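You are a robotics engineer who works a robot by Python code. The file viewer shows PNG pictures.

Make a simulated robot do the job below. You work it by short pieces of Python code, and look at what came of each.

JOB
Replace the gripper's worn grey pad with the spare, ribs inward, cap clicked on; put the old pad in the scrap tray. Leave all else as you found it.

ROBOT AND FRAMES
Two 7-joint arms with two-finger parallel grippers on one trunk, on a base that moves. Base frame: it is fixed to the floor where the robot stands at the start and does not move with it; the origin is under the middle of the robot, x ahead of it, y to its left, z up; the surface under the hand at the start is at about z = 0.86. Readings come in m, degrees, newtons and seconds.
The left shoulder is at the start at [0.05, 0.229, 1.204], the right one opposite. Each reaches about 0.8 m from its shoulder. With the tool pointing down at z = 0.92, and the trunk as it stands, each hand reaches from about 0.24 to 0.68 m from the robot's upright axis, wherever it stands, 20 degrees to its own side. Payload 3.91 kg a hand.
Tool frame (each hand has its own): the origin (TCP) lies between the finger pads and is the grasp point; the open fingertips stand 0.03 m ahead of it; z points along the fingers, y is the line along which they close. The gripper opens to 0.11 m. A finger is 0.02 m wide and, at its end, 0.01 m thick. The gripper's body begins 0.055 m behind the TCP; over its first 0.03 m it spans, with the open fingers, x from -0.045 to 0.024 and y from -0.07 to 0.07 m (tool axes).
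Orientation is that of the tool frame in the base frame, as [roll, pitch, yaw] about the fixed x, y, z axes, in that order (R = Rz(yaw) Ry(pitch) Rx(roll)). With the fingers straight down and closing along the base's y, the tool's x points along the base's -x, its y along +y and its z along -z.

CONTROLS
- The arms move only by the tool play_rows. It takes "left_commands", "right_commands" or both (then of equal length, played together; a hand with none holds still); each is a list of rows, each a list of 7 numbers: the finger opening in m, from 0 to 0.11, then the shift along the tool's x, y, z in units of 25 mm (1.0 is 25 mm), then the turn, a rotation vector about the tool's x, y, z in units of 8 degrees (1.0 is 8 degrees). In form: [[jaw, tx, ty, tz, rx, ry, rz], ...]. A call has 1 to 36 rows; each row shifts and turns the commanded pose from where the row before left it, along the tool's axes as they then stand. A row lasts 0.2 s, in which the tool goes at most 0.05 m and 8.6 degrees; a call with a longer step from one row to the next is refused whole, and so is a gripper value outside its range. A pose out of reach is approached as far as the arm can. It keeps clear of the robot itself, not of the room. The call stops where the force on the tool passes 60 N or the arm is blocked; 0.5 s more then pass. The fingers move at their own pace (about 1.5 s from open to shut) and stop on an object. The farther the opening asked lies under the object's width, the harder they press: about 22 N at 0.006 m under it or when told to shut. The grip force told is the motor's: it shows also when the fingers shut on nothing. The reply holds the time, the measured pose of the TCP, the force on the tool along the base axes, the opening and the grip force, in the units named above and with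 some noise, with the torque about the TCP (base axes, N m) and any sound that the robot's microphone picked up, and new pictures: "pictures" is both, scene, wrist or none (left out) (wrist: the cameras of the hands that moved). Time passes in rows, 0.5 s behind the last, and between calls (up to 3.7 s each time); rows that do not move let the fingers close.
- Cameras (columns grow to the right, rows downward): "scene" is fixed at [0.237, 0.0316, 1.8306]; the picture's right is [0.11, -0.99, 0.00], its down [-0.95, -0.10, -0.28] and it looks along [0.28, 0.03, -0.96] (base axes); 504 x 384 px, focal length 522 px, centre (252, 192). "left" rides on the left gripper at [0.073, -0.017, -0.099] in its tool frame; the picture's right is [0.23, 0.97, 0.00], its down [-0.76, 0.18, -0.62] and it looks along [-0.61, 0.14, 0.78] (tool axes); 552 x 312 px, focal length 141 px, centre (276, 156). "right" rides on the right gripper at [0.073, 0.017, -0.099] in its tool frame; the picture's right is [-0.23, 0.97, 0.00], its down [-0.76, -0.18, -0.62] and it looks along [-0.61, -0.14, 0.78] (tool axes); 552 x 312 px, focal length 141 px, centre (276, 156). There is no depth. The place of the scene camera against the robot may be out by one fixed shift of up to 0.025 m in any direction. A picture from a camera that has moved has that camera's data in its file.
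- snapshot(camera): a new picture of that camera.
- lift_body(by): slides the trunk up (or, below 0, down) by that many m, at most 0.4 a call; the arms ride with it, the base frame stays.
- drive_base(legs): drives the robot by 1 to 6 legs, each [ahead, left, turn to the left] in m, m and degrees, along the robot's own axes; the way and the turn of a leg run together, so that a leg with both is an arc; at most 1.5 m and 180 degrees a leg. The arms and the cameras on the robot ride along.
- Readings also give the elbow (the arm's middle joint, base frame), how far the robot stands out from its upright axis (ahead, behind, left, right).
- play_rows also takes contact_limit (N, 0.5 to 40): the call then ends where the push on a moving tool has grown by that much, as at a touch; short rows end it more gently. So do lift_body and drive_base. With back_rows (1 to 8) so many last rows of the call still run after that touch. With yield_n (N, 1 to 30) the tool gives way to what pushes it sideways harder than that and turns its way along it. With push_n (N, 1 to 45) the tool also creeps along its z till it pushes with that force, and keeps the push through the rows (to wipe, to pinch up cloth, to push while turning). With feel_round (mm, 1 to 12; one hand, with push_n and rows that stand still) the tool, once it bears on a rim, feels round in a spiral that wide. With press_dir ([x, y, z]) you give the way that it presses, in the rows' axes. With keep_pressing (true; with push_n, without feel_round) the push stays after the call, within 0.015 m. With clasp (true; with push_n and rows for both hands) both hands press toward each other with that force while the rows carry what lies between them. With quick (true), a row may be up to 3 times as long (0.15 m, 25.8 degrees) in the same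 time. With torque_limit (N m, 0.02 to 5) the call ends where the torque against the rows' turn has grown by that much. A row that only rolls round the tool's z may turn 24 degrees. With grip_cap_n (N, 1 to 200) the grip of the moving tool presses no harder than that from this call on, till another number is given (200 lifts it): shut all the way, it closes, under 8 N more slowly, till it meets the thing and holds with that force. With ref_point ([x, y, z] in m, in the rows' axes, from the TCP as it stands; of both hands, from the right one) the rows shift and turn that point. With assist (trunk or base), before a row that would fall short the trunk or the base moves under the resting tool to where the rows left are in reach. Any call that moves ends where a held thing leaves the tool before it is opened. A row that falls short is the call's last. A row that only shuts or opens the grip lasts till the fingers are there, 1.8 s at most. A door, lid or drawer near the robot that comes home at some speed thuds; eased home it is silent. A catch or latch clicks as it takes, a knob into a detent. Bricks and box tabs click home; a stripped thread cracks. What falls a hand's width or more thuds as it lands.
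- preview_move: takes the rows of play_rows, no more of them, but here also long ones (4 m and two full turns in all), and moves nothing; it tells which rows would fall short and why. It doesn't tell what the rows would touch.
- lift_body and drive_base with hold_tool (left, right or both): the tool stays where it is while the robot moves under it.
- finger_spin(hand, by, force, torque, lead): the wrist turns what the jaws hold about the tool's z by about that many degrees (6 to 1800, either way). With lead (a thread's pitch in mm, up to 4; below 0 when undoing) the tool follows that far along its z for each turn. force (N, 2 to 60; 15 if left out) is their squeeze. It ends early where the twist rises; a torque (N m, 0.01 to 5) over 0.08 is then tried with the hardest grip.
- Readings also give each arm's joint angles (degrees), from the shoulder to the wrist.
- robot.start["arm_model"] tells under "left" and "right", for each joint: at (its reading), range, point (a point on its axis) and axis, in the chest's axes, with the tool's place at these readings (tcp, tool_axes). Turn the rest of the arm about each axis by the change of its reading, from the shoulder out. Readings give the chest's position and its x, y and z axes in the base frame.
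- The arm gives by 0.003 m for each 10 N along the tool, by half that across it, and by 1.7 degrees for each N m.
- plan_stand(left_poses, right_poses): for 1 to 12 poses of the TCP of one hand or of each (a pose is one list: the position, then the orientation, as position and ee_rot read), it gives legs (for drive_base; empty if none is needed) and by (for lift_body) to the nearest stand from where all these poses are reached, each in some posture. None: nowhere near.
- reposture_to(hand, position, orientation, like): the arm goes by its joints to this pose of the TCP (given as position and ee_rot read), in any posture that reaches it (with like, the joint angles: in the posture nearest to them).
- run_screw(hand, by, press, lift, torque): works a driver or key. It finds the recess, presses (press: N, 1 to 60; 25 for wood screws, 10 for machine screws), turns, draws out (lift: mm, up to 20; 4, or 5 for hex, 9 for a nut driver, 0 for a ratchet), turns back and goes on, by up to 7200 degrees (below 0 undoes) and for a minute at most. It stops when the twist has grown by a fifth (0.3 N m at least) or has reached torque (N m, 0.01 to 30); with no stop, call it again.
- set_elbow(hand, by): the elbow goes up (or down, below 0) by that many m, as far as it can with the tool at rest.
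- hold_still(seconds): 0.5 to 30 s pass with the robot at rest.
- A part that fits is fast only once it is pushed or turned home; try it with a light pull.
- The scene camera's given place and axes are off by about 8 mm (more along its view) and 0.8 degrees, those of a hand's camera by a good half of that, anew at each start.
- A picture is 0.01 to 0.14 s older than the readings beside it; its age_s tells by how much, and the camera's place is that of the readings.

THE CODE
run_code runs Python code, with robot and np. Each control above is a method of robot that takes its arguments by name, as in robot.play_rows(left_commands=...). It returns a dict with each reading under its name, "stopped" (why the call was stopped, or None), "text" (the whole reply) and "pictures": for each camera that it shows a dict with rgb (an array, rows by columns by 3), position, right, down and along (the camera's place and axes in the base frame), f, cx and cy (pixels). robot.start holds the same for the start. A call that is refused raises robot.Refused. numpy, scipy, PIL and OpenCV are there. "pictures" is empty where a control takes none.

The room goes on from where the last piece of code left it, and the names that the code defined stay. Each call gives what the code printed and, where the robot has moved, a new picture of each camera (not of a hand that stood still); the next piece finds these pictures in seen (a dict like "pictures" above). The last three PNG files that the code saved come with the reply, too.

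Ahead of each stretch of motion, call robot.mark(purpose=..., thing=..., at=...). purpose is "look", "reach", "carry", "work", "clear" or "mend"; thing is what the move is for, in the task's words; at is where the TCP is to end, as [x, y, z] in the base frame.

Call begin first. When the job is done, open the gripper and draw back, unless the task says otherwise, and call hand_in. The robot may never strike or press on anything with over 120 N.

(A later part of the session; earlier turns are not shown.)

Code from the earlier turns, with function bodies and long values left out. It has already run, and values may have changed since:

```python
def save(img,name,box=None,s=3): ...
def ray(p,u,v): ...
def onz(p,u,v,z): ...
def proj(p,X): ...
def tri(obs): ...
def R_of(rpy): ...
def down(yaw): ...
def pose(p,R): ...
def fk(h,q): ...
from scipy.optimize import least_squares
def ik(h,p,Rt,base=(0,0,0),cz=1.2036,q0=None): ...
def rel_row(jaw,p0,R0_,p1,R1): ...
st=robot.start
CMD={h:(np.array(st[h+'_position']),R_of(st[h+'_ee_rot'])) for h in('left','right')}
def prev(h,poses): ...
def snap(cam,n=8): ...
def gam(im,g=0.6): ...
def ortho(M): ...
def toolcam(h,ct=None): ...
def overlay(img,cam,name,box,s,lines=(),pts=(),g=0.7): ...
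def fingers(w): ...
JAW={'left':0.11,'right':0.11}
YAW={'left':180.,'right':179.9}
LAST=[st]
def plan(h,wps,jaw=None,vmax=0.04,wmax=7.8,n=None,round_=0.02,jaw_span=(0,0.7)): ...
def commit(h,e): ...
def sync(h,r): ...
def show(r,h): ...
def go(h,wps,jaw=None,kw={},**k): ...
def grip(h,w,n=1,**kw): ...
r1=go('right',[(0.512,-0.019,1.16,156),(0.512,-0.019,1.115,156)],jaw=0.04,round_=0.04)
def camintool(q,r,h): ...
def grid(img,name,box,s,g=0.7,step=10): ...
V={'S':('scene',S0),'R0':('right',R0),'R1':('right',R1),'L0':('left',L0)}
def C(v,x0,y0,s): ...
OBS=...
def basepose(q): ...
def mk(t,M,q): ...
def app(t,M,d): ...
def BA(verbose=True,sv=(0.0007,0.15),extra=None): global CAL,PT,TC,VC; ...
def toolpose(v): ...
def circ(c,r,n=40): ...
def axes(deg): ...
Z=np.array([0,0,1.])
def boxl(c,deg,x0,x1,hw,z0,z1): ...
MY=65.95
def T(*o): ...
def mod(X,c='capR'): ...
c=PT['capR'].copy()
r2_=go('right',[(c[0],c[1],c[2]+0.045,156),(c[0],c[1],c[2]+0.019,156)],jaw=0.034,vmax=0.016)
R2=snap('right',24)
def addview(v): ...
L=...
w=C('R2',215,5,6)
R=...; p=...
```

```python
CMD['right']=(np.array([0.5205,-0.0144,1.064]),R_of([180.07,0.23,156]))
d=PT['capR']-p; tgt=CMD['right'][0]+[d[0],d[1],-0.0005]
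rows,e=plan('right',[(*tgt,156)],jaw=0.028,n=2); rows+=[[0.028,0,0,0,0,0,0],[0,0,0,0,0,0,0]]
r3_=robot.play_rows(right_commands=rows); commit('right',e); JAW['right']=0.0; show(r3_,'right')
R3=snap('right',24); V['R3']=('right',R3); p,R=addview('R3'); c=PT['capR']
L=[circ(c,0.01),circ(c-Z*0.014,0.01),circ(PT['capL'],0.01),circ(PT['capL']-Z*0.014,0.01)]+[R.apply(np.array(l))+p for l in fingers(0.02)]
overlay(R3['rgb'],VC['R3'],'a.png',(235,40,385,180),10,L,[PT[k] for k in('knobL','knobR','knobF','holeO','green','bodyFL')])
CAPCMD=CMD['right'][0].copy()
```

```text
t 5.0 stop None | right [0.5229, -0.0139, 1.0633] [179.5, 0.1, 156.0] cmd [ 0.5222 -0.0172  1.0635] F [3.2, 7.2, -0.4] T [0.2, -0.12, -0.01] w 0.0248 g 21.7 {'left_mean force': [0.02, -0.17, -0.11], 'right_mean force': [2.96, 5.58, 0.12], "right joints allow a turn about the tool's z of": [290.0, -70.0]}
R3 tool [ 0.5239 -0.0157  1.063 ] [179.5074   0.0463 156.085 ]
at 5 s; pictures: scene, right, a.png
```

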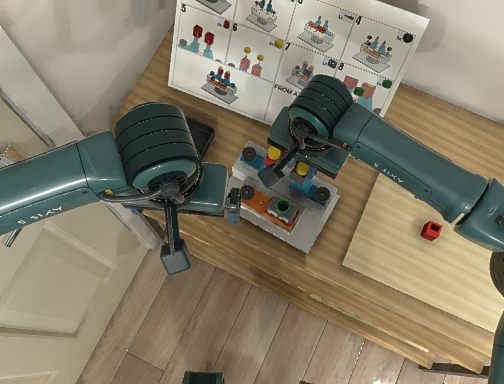

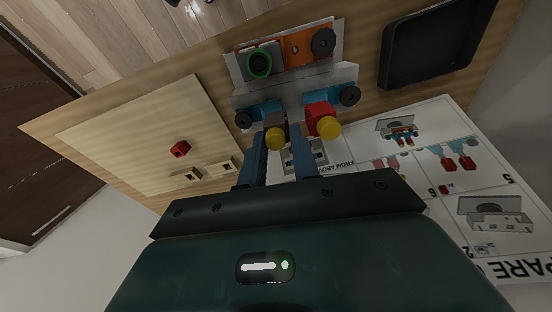

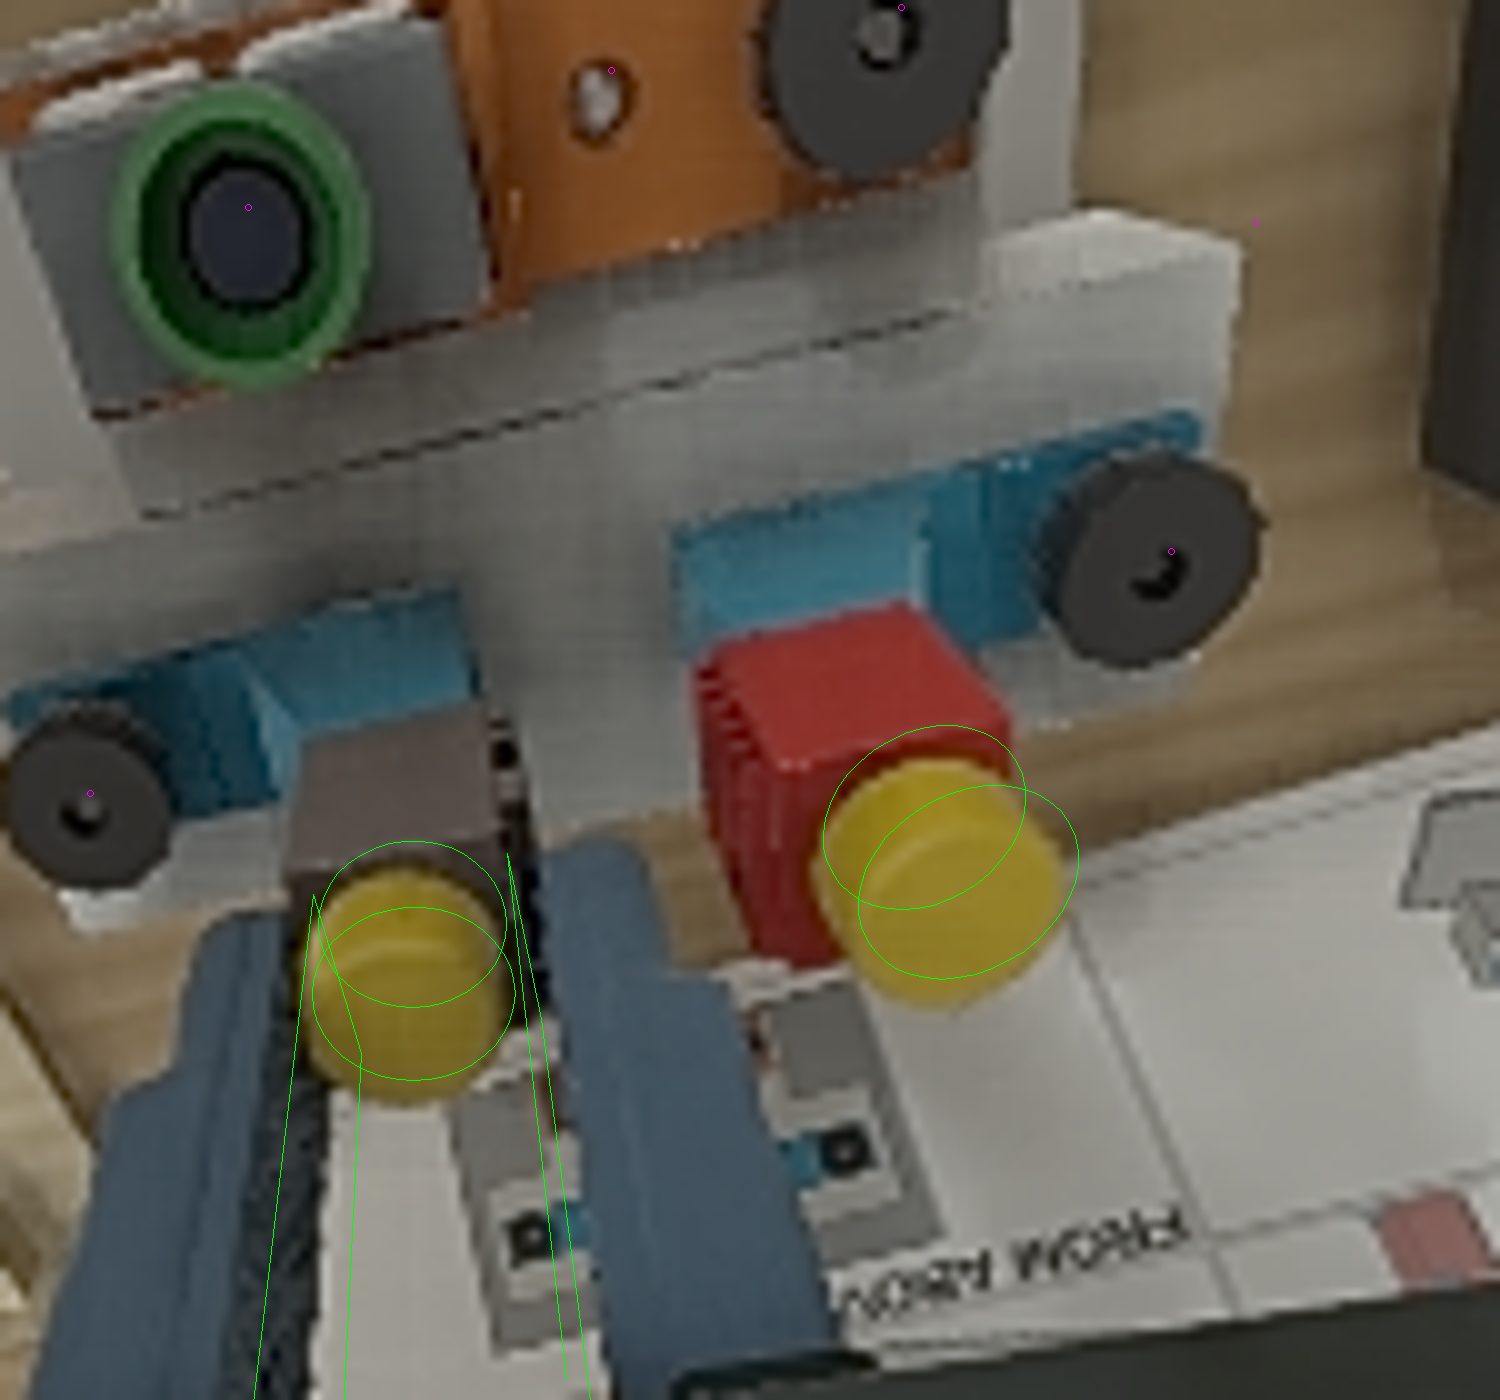

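```python
w=C('R3',235,40,10)
for k,xy in dict(knobR=(82,817),knobL=(1160,573),knobF=(888,36),holeO=(602,100),green=(241,236),capR=(403,1020),capL=(952,913),bodyFL=(1242,247)).items(): OBS[k].append(w(*xy))
BA(verbose=False,sv=(0.0015,0.2))
for v,r in(('R0',st),('R1',r1),('R2',r2_),('R3',r3_)):
    p,R=toolpose(v); print(v,p,R.as_euler('xyz',degrees=True),'read',r['right_position'],r['right_ee_rot'],'fk',fk('right',r['right_joint angles'])[0]+[0,0,r['chest position'][2]],'cap',R.inv().apply(PT['capR']-p))
a2=C('R2',235,40,10);a1=C('R1',265,82,20);a0=C('S',258,140,22);a3=C('R3',235,40,10)
O=[('fto',a2(1030,745)),('fti',a2(783,793)),('fbo',a2(925,618)),('fbi',a2(722,668)),('bti',a2(815,997)),
('fto',a1(1335,330)),('fti',a1(965,418)),('fbo',a1(1185,190)),('bti',a1(985,770)),
('fto',a0(150,385)),('fti',a0(430,530)),('bti',a0(590,262)),('fbo',a0(138,535)),
('fto',a3(1012,722)),('fbo',a3(908,600)),('fti',a3(768,775)),('bti',a3(797,972))]
def f(x):
    xo,xi,hw,zt,zb=x; ex,ey=axes(MY+180); r=[]
    for k,(v,u,w_) in O:
        X=PT['capL']+ex*(xo if k[2]=='o' else xi)+ey*(-hw if k[0]=='f' else hw)+Z*(zt if k[1]=='t' else zb); r+=list(proj(VC[v],X)-[u,w_])
    return r
s=least_squares(f,[-.009,.014,.012,-.014,-.05],x_scale=.001); print(s.x,np.round(s.fun,1),PT['capR'],PT['capL'])
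```

```text
R0 [ 0.3948 -0.1333  1.2242] [179.9771  -0.0764 179.847 ] read [0.3946, -0.1321, 1.2239] [179.9, 0.0, 179.9] fk [ 0.3948 -0.1319  1.2237] cap [-0.1272  0.1168  0.1814]
R1 [ 0.5134 -0.0213  1.1131] [179.9301  -0.182  155.9923] read [0.5127, -0.0215, 1.1145] [180.0, -0.3, 156.0] fk [ 0.5135 -0.0206  1.1133] cap [-0.0063  0.0076  0.0705]
R2 [ 0.5202 -0.0139  1.0615] [-179.818     0.4381  156.0001] read [0.52, -0.0138, 1.0636] [-179.7, 0.3, 156.0] fk [ 0.5203 -0.0138  1.0625] cap [-0.0027 -0.0018  0.0189]
R3 [ 0.523  -0.0142  1.0622] [179.4277  -0.0867 156.1227] read [0.5229, -0.0139, 1.0633] [179.5, 0.1, 156.0] fk [ 0.5222 -0.0143  1.064 ] cap [-0.0002 -0.003   0.0195]
[-0.0095  0.0133  0.012  -0.0131 -0.0487] [ 0.2 -0.2  0.7  0.1  0.2  0.1  0.6 -0.4 -1.2 -0.1 -0.2  0.6 -0.2  0.4 -0.2  0.1  0.   0.   0.3 -0.5 -0.2 -0.4 -0.2 -0.1  0.3  0.2  0.2 -0.5 -0.
  0.1  0.4 -0.6 -1.   0.3] [ 0.5221 -0.0168  1.0427] [0.5438 0.0318 1.0427]
at 5 s; pictures: none, as the robot has not moved
```

```python
tgt=CMD['right'][0]+[0,0.0003,0.003]
robot.mark(purpose='mend',thing='cap on the worn grey pad',at=list(map(float,tgt)))
JAW['right']=0.029
rows,e=plan('right',[(*tgt,156)],n=1); rows=[[0.029,0,0,0,0,0,0]]+rows+[[0.029,0,0,0,0,0,0],[0,0,0,0,0,0,0],[0,0,0,0,0,0,0]]
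r4=robot.play_rows(right_commands=rows); commit('right',e); JAW['right']=0.0; show(r4,'right')
R4=snap('right',24); V['R4']=('right',R4); p,R=addview('R4'); c=PT['capR']
L=[circ(c,0.01),circ(c-Z*0.013,0.01),circ(PT['capL'],0.01),circ(PT['capL']-Z*0.013,0.01)]+[R.apply(np.array(l))+p for l in fingers(0.02)]
overlay(R4['rgb'],VC['R4'],'a.png',(235,40,385,180),10,L,[PT[k] for k in('knobL','knobR','knobF','holeO','green','bodyFL')])
CAPCMD=CMD['right'][0].copy()
```

```text
t 7.5 stop None | right [0.5228, -0.0164, 1.0662] [-179.9, 0.1, 155.9] cmd [ 0.5222 -0.0169  1.0665] F [0.5, 0.5, 0.6] T [0.04, 0.0, -0.01] w 0.0192 g 21.9 {'left_mean force': [0.25, 0.1, 0.17], 'right_mean force': [0.09, 0.49, 0.41], "right joints allow a turn about the tool's z of": [290.0, -70.0]}
R4 tool [ 0.5217 -0.017   1.0657] [-179.8276    0.0095  155.8783]
at 8 s; pictures: scene, right, a.png
```

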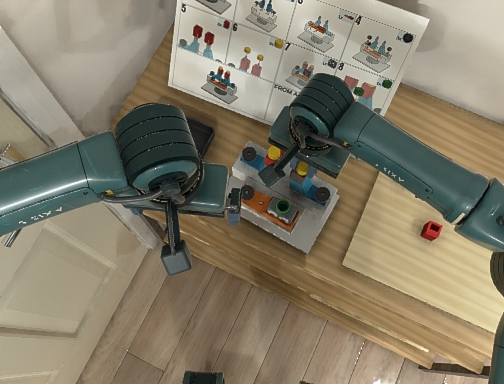

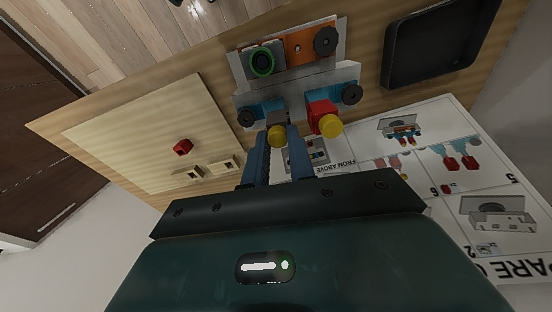

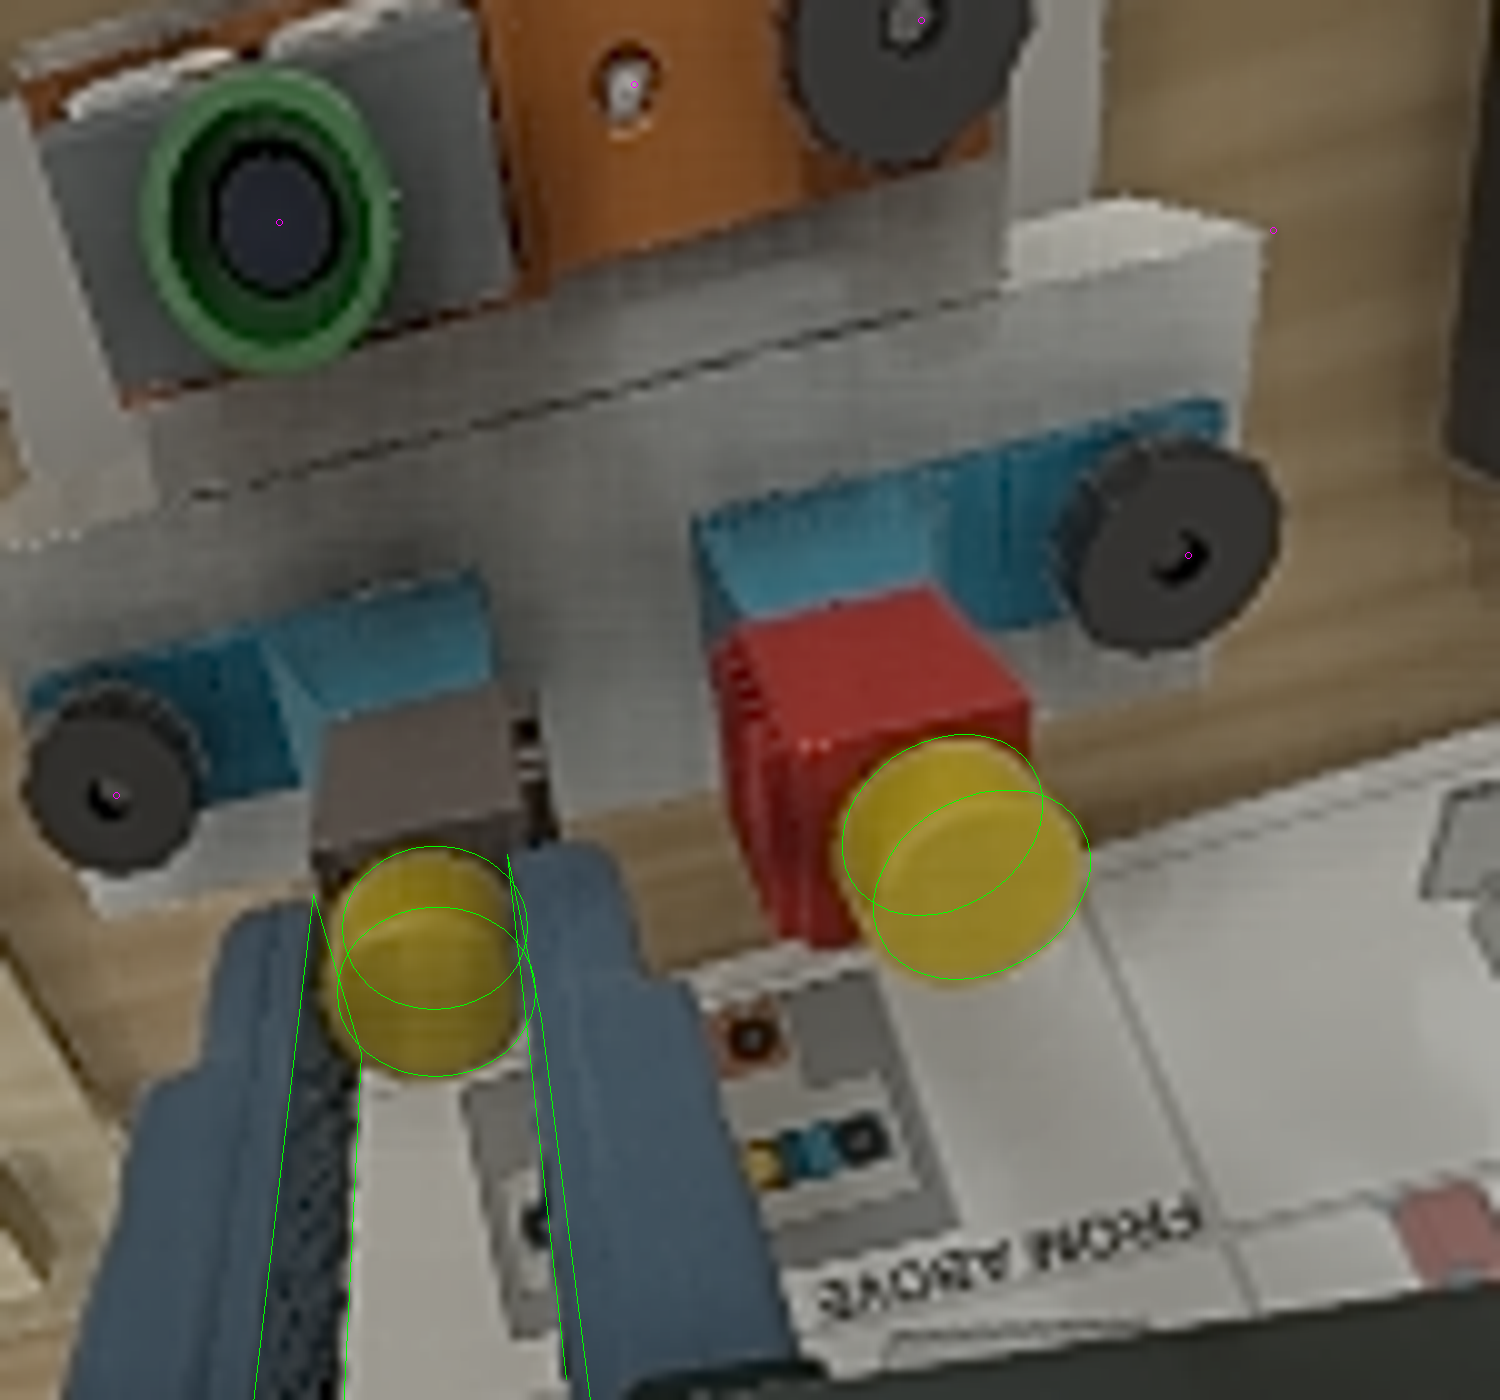

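```python
w=C('R4',235,40,10)
for k,xy in dict(knobR=(109,799),knobL=(1181,560),knobF=(911,22),holeO=(626,84),green=(267,220),capL=(974,890),bodyFL=(1265,232)).items(): OBS[k].append(w(*xy))
tgt=CAPCMD+[0,0,0.035]
robot.mark(purpose='work',thing='cap (pull it off)',at=list(map(float,tgt)))
r5=go('right',[(*tgt,156)],vmax=0.005,kw=dict(contact_limit=30))
print(r5['text'][:300])
R5=snap('right',24); V['R5']=('right',R5); p,R=addview('R5')
grid(R5['rgb'],'a.png',(235,20,385,170),10)
```

```text
t 9.8 stop None | right [0.522, -0.0159, 1.1013] [-179.8, 0.1, 155.9] cmd [ 0.5222 -0.0169  1.1015] F [-0.4, -0.4, -0.5] T [0.0, 0.01, 0.0] w 0.0192 g 21.7 {"right joints allow a turn about the tool's z of": [290.0, -70.0], 'heard': 'pop'}
time: 9.8
left_position: [0.3928, 0.1367, 1.2116]
left_ee_rot: [180.0, 0.0, -180.0]
left_force: [-0.6, 0.1, -0.5]
left_wrist_torque: [0.02, 0.0, -0.02]
left_width: 0.1103
left_gripper_force: 0.0
left_joint angles: [130.7, 36.8, -103.6, 104.0, -56.1, 94.0, -115.5]
left_elbow: [0.2504, 0.3968, 1.3686]
R5 tool [ 0.5218 -0.0171  1.1004] [-179.7183    0.0149  155.9688]
at 10 s; pictures: scene, right, a.png
```

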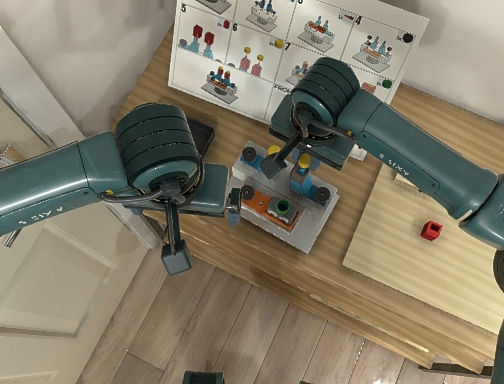

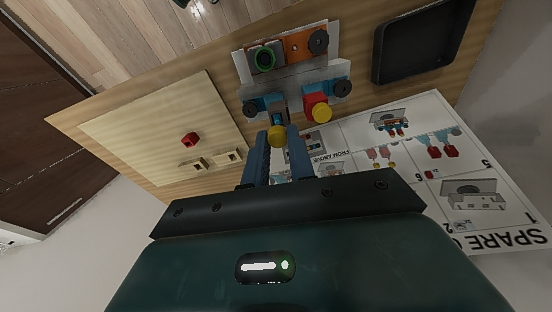

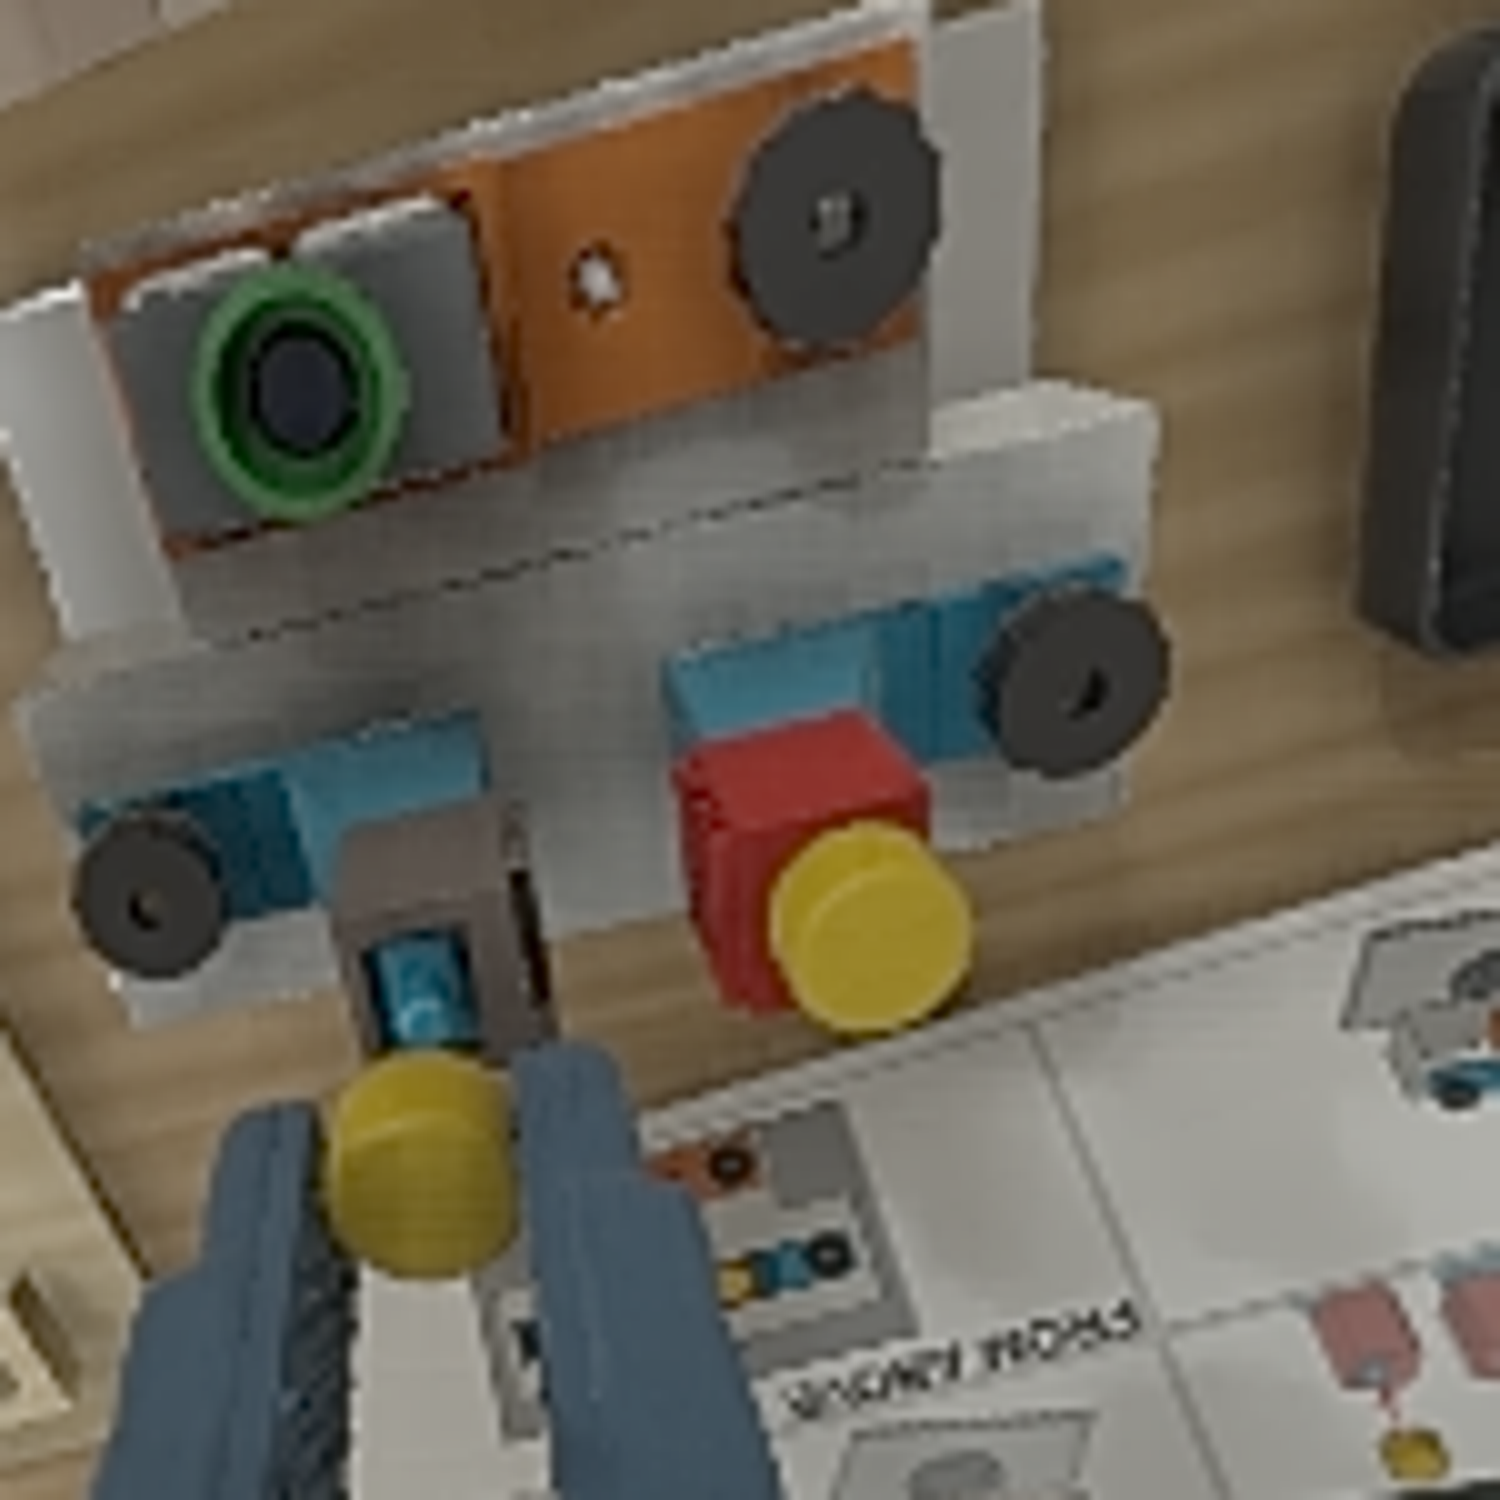

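```python
w=C('R5',235,20,10)
for k,xy in dict(knobR=(146,908),knobL=(1084,689),knobF=(838,222),holeO=(597,280),green=(301,391),capL=(884,951),bodyFL=(1161,406)).items(): OBS[k].append(w(*xy))
ex,ey=axes(MY); POST=np.array([0.5223,-0.0166,0]); padc=POST+ex*0.002
SPOT=np.array([0.43,-0.225])
def both(rl,el,rr,er,**kw):
    n=max(len(rl),len(rr)); rl=rl+[[rl[-1][0]]+[0]*6]*(n-len(rl)); rr=rr+[[rr[-1][0]]+[0]*6]*(n-len(rr))
    t=robot.preview_move(left_commands=rl,right_commands=rr)['text']
    if 'every row is in reach' not in t: print('PREVIEW',t); return None
    r=robot.play_rows(left_commands=rl,right_commands=rr,**kw); commit('left',el); commit('right',er); LAST[0]=r
    if r['stopped']: sync('left',r); sync('right',r)
    show(r,'left'); show(r,'right'); return r
rr,er=plan('right',[(0.45,-0.19,1.10,156),(*SPOT,1.0,156),(*SPOT,0.906,156)],vmax=0.035,round_=0.04)
rl,el=plan('left',[(padc[0],padc[1],1.15,246),(padc[0],padc[1],1.088,246)],jaw=0.046,vmax=0.03,round_=0.03)
rl=[[0.11]+[0]*6]*2+rl
print(len(rr),len(rl))
robot.mark(purpose='carry',thing='cap (to the mat, while the left hand nears the old pad)',at=[0.43,-0.225,0.895])
r6=both(rl,el,rr,er)
if r6:
    R6=snap('right',24); V['R6']=('right',R6); addview('R6'); L6=snap('left',12); V['L6']=('left',L6); addview('L6')
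    grid(R6['rgb'],'a.png',(180,80,380,200),8); grid(L6['rgb'],'b.png',(180,30,360,180),9)
```

```text
14 15
t 13.3 stop None | left [0.5225, -0.0157, 1.0875] [-179.9, -0.2, -114.3] cmd [ 0.5231 -0.0148  1.088 ] F [0.1, -0.6, -0.5] T [-0.04, 0.01, -0.03] w 0.0468 g 0.1 {"left joints allow a turn about the tool's z of": [110.0, -240.0], "right joints allow a turn about the tool's z of": [270.0, -70.0]}
t 13.3 stop None | right [0.4304, -0.2267, 0.9043] [-179.8, 0.1, 155.9] cmd [ 0.43  -0.225  0.906] F [0.7, 0.4, 0.4] T [0.01, -0.01, 0.01] w 0.0192 g 21.9 {"left joints allow a turn about the tool's z of": [110.0, -240.0], "right joints allow a turn about the tool's z of": [270.0, -70.0]}
R6 tool [ 0.4314 -0.2277  0.903 ] [-179.7195   -0.02    155.9572]
L6 tool [ 0.521  -0.0175  1.0882] [-179.9131   -0.1604 -114.3754]
at 13 s; pictures: scene, right, left, a.png, b.png
```

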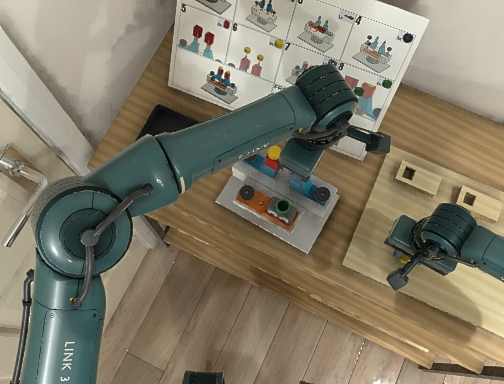

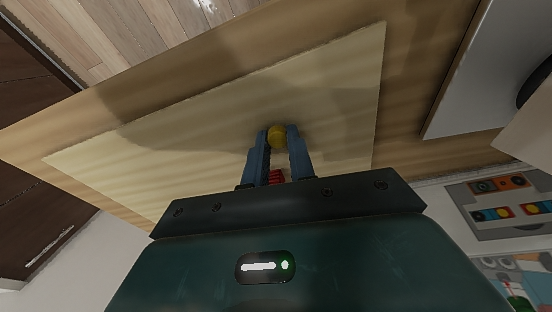

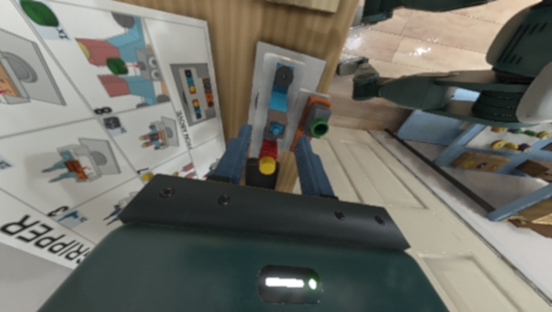

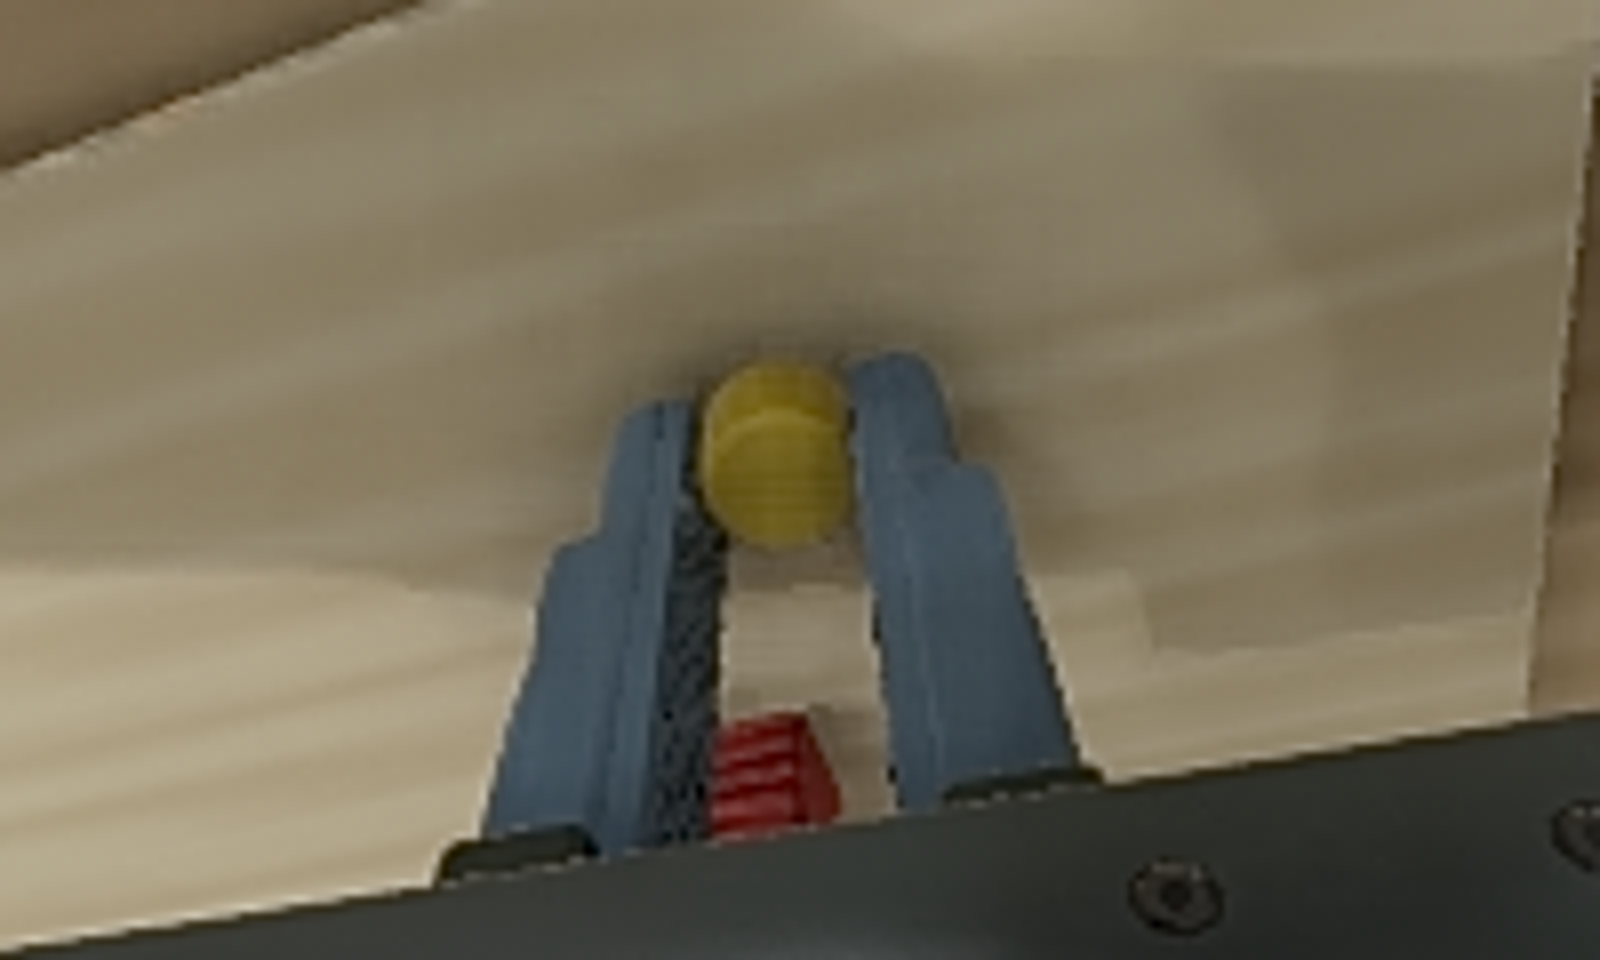

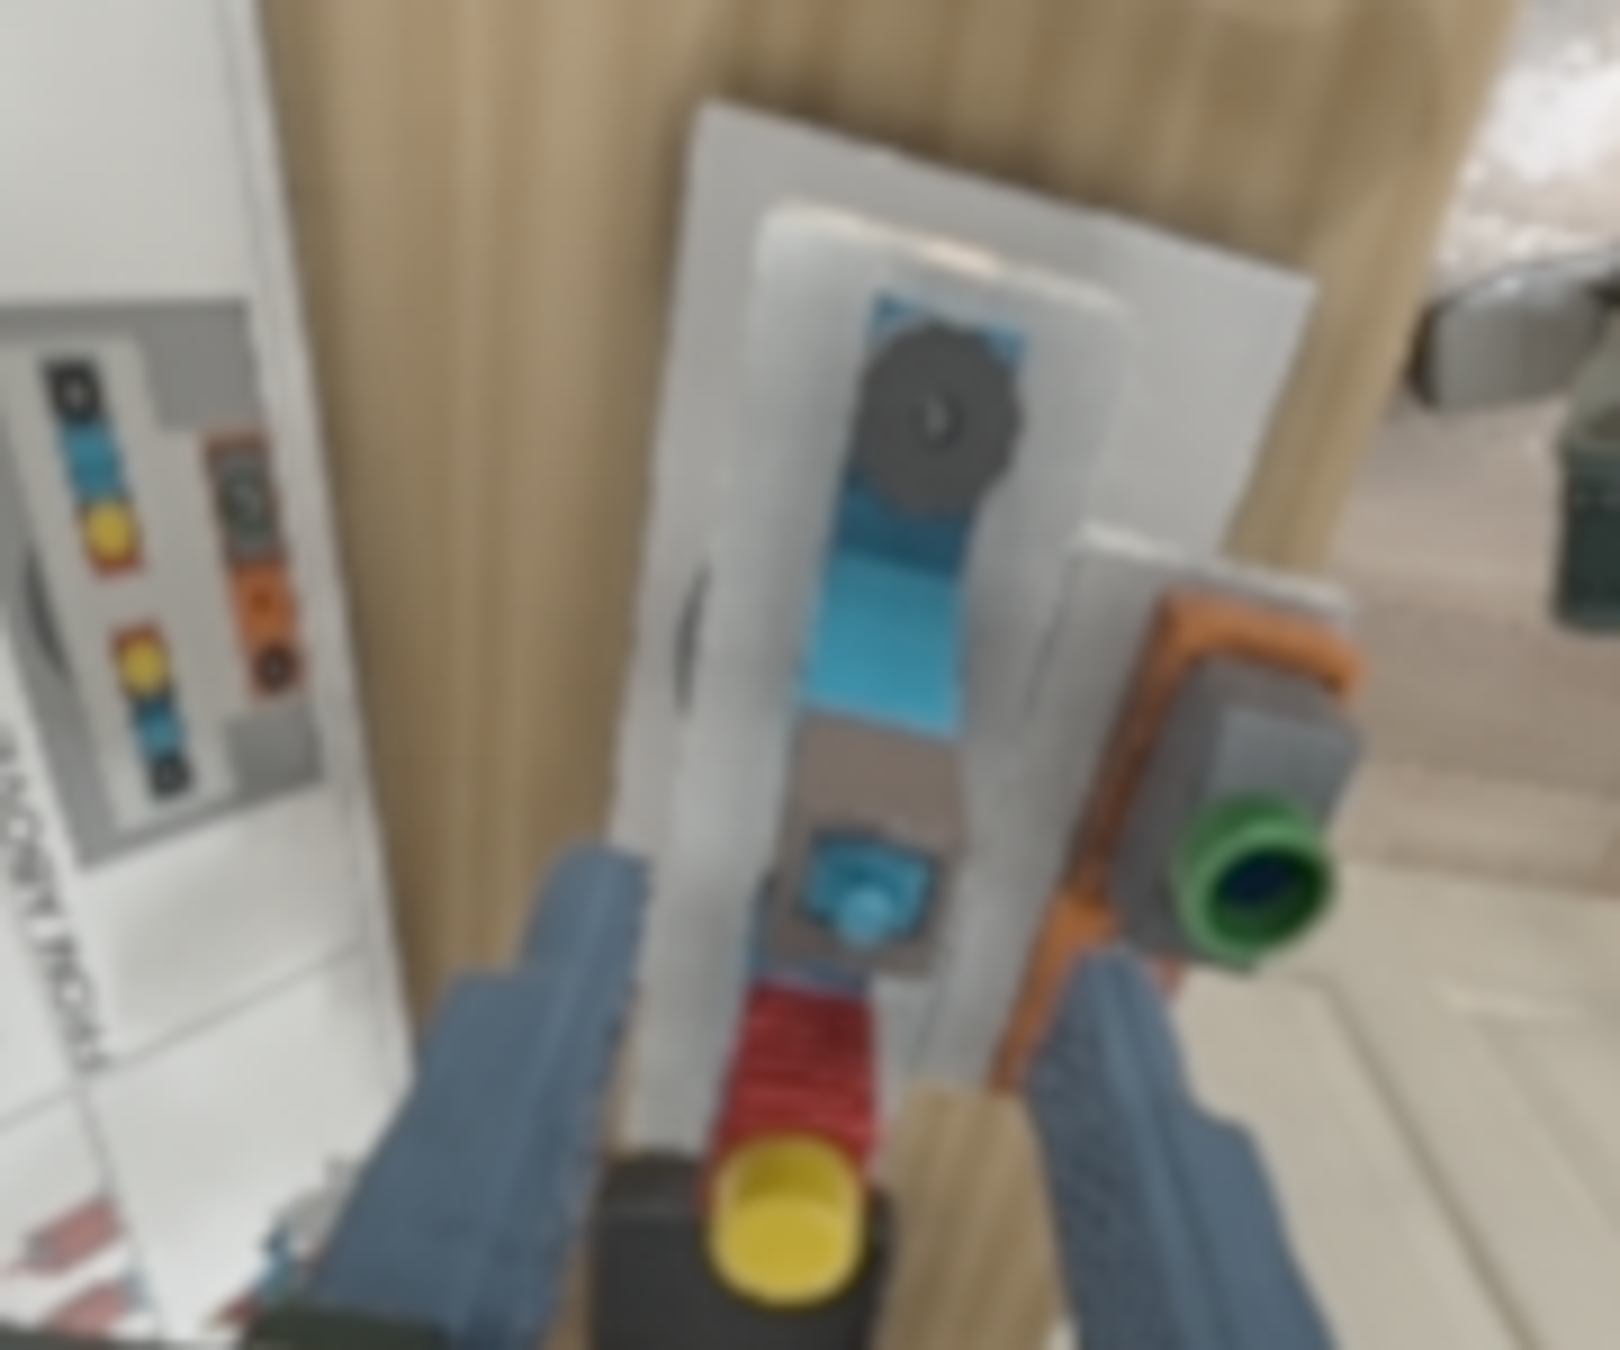

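```python
w=C('L6',180,30,9)
for k,xy in dict(knobR=(938,421),capL=(786,1246),green=(1260,886),plateFR=(1316,281)).items(): OBS[k].append(w(*xy))
robot.mark(purpose='carry',thing='cap (set it on the mat)',at=[0.43,-0.225,0.894])
rows=[[0,0,0,0.003/0.025,0,0,0]]*2+[[0,0,0,0.001/0.025,0,0,0]]*12
r7=robot.play_rows(right_commands=rows,contact_limit=2.5); show(r7,'right'); LAST[0]=r7
R7=snap('right',16); grid(R7['rgb'],'a.png',(180,80,380,200),8)
```

```text
t 14.5 stop stopped in row 4 (right hand): the force on the tool changed by as much as was asked; the commanded pose now lies on the row's line, as far along as the tool got | right [0.4314, -0.2246, 0.8998] [-179.8, 0.1, 155.9] cmd [ 0.43  -0.225  0.906] F [-0.6, -0.2, 0.9] T [0.01, -0.01, 0.02] w 0.0192 g 21.7 {"right joints allow a turn about the tool's z of": [270.0, -70.0], 'stopped in row 4 (right hand)': "the force on the tool changed by as much as was asked; the commanded pose now lies on the row's line, as far along as the tool got"}
at 15 s; pictures: scene, right, a.png
```

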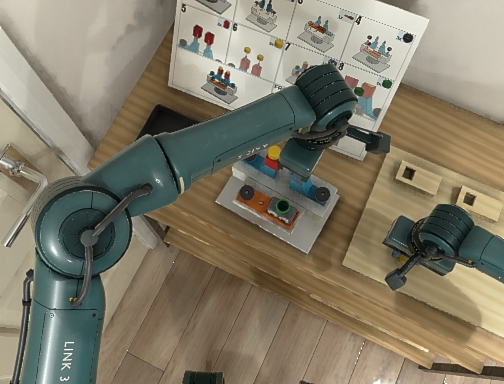

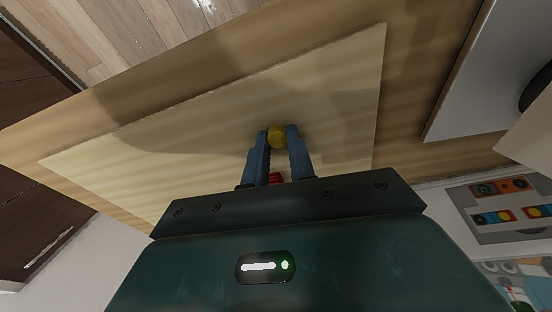

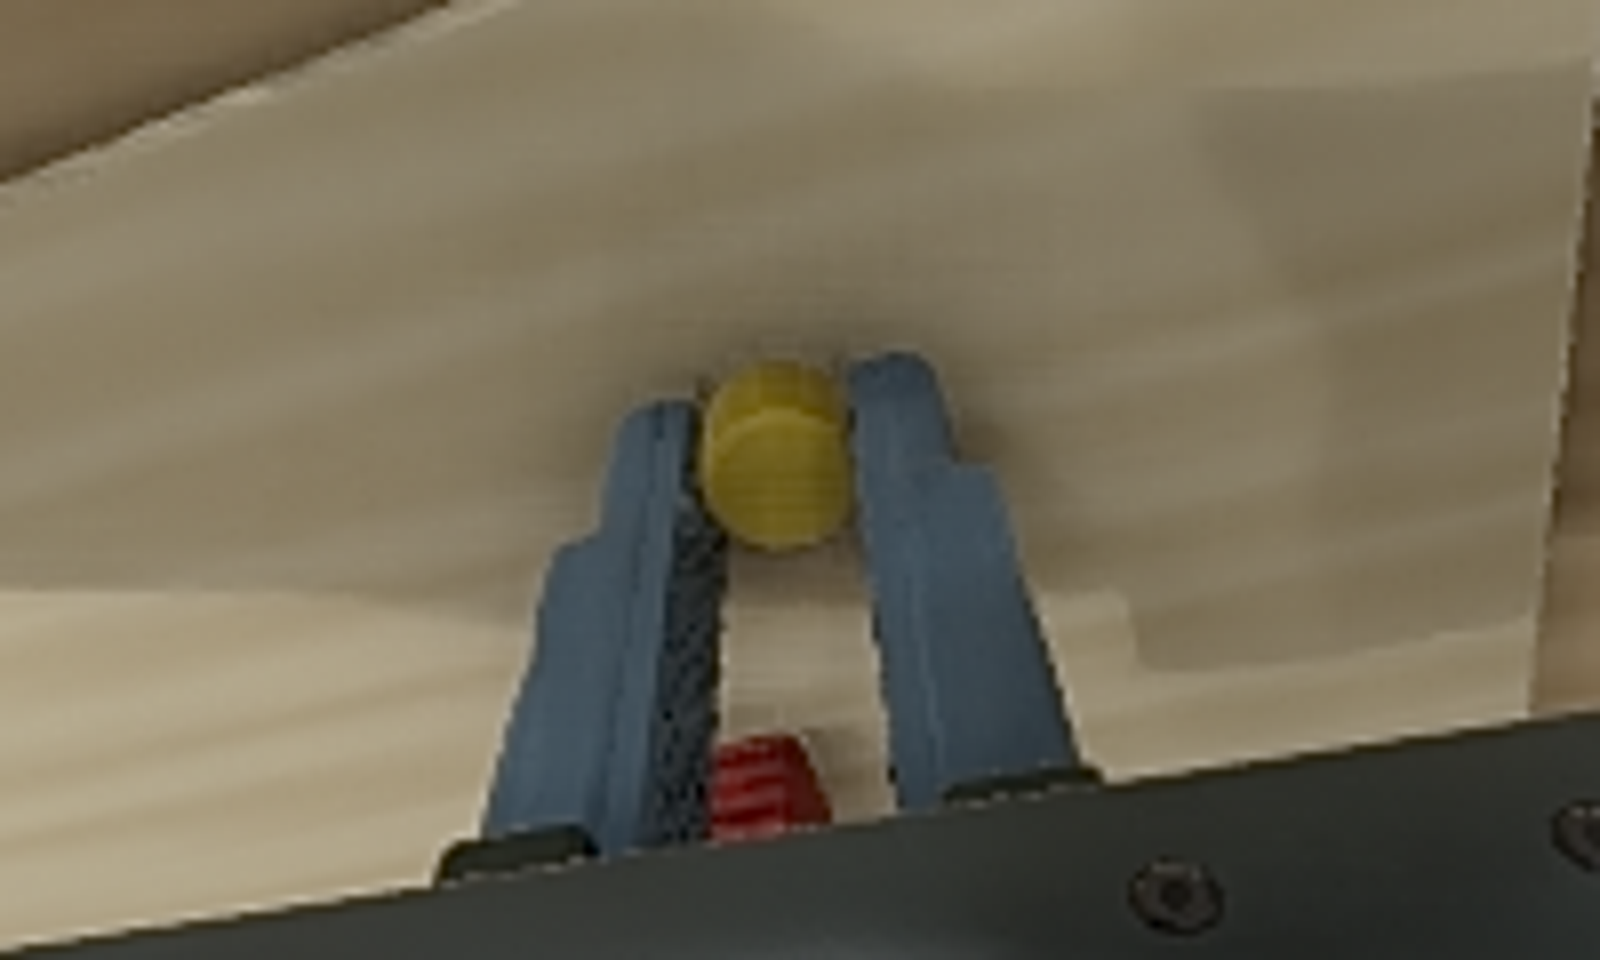

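```python
V['R7']=('right',R7); addview('R7')
overlay(R7['rgb'],VC['R7'],'a.png',(360,0,552,200),7,[],list(PT.values()))
overlay(R7['rgb'],VC['R7'],'b.png',(0,120,120,200),10,[],list(PT.values()))
S7=snap('scene',6)
overlay(S7['rgb'],VC['S'],'c.png',(130,90,504,280),4,[],list(PT.values()))
```

```text
R7 tool [ 0.4312 -0.2251  0.8995] [-179.7737    0.0474  156.0381]
at 15 s; pictures: a.png, b.png, c.png
```

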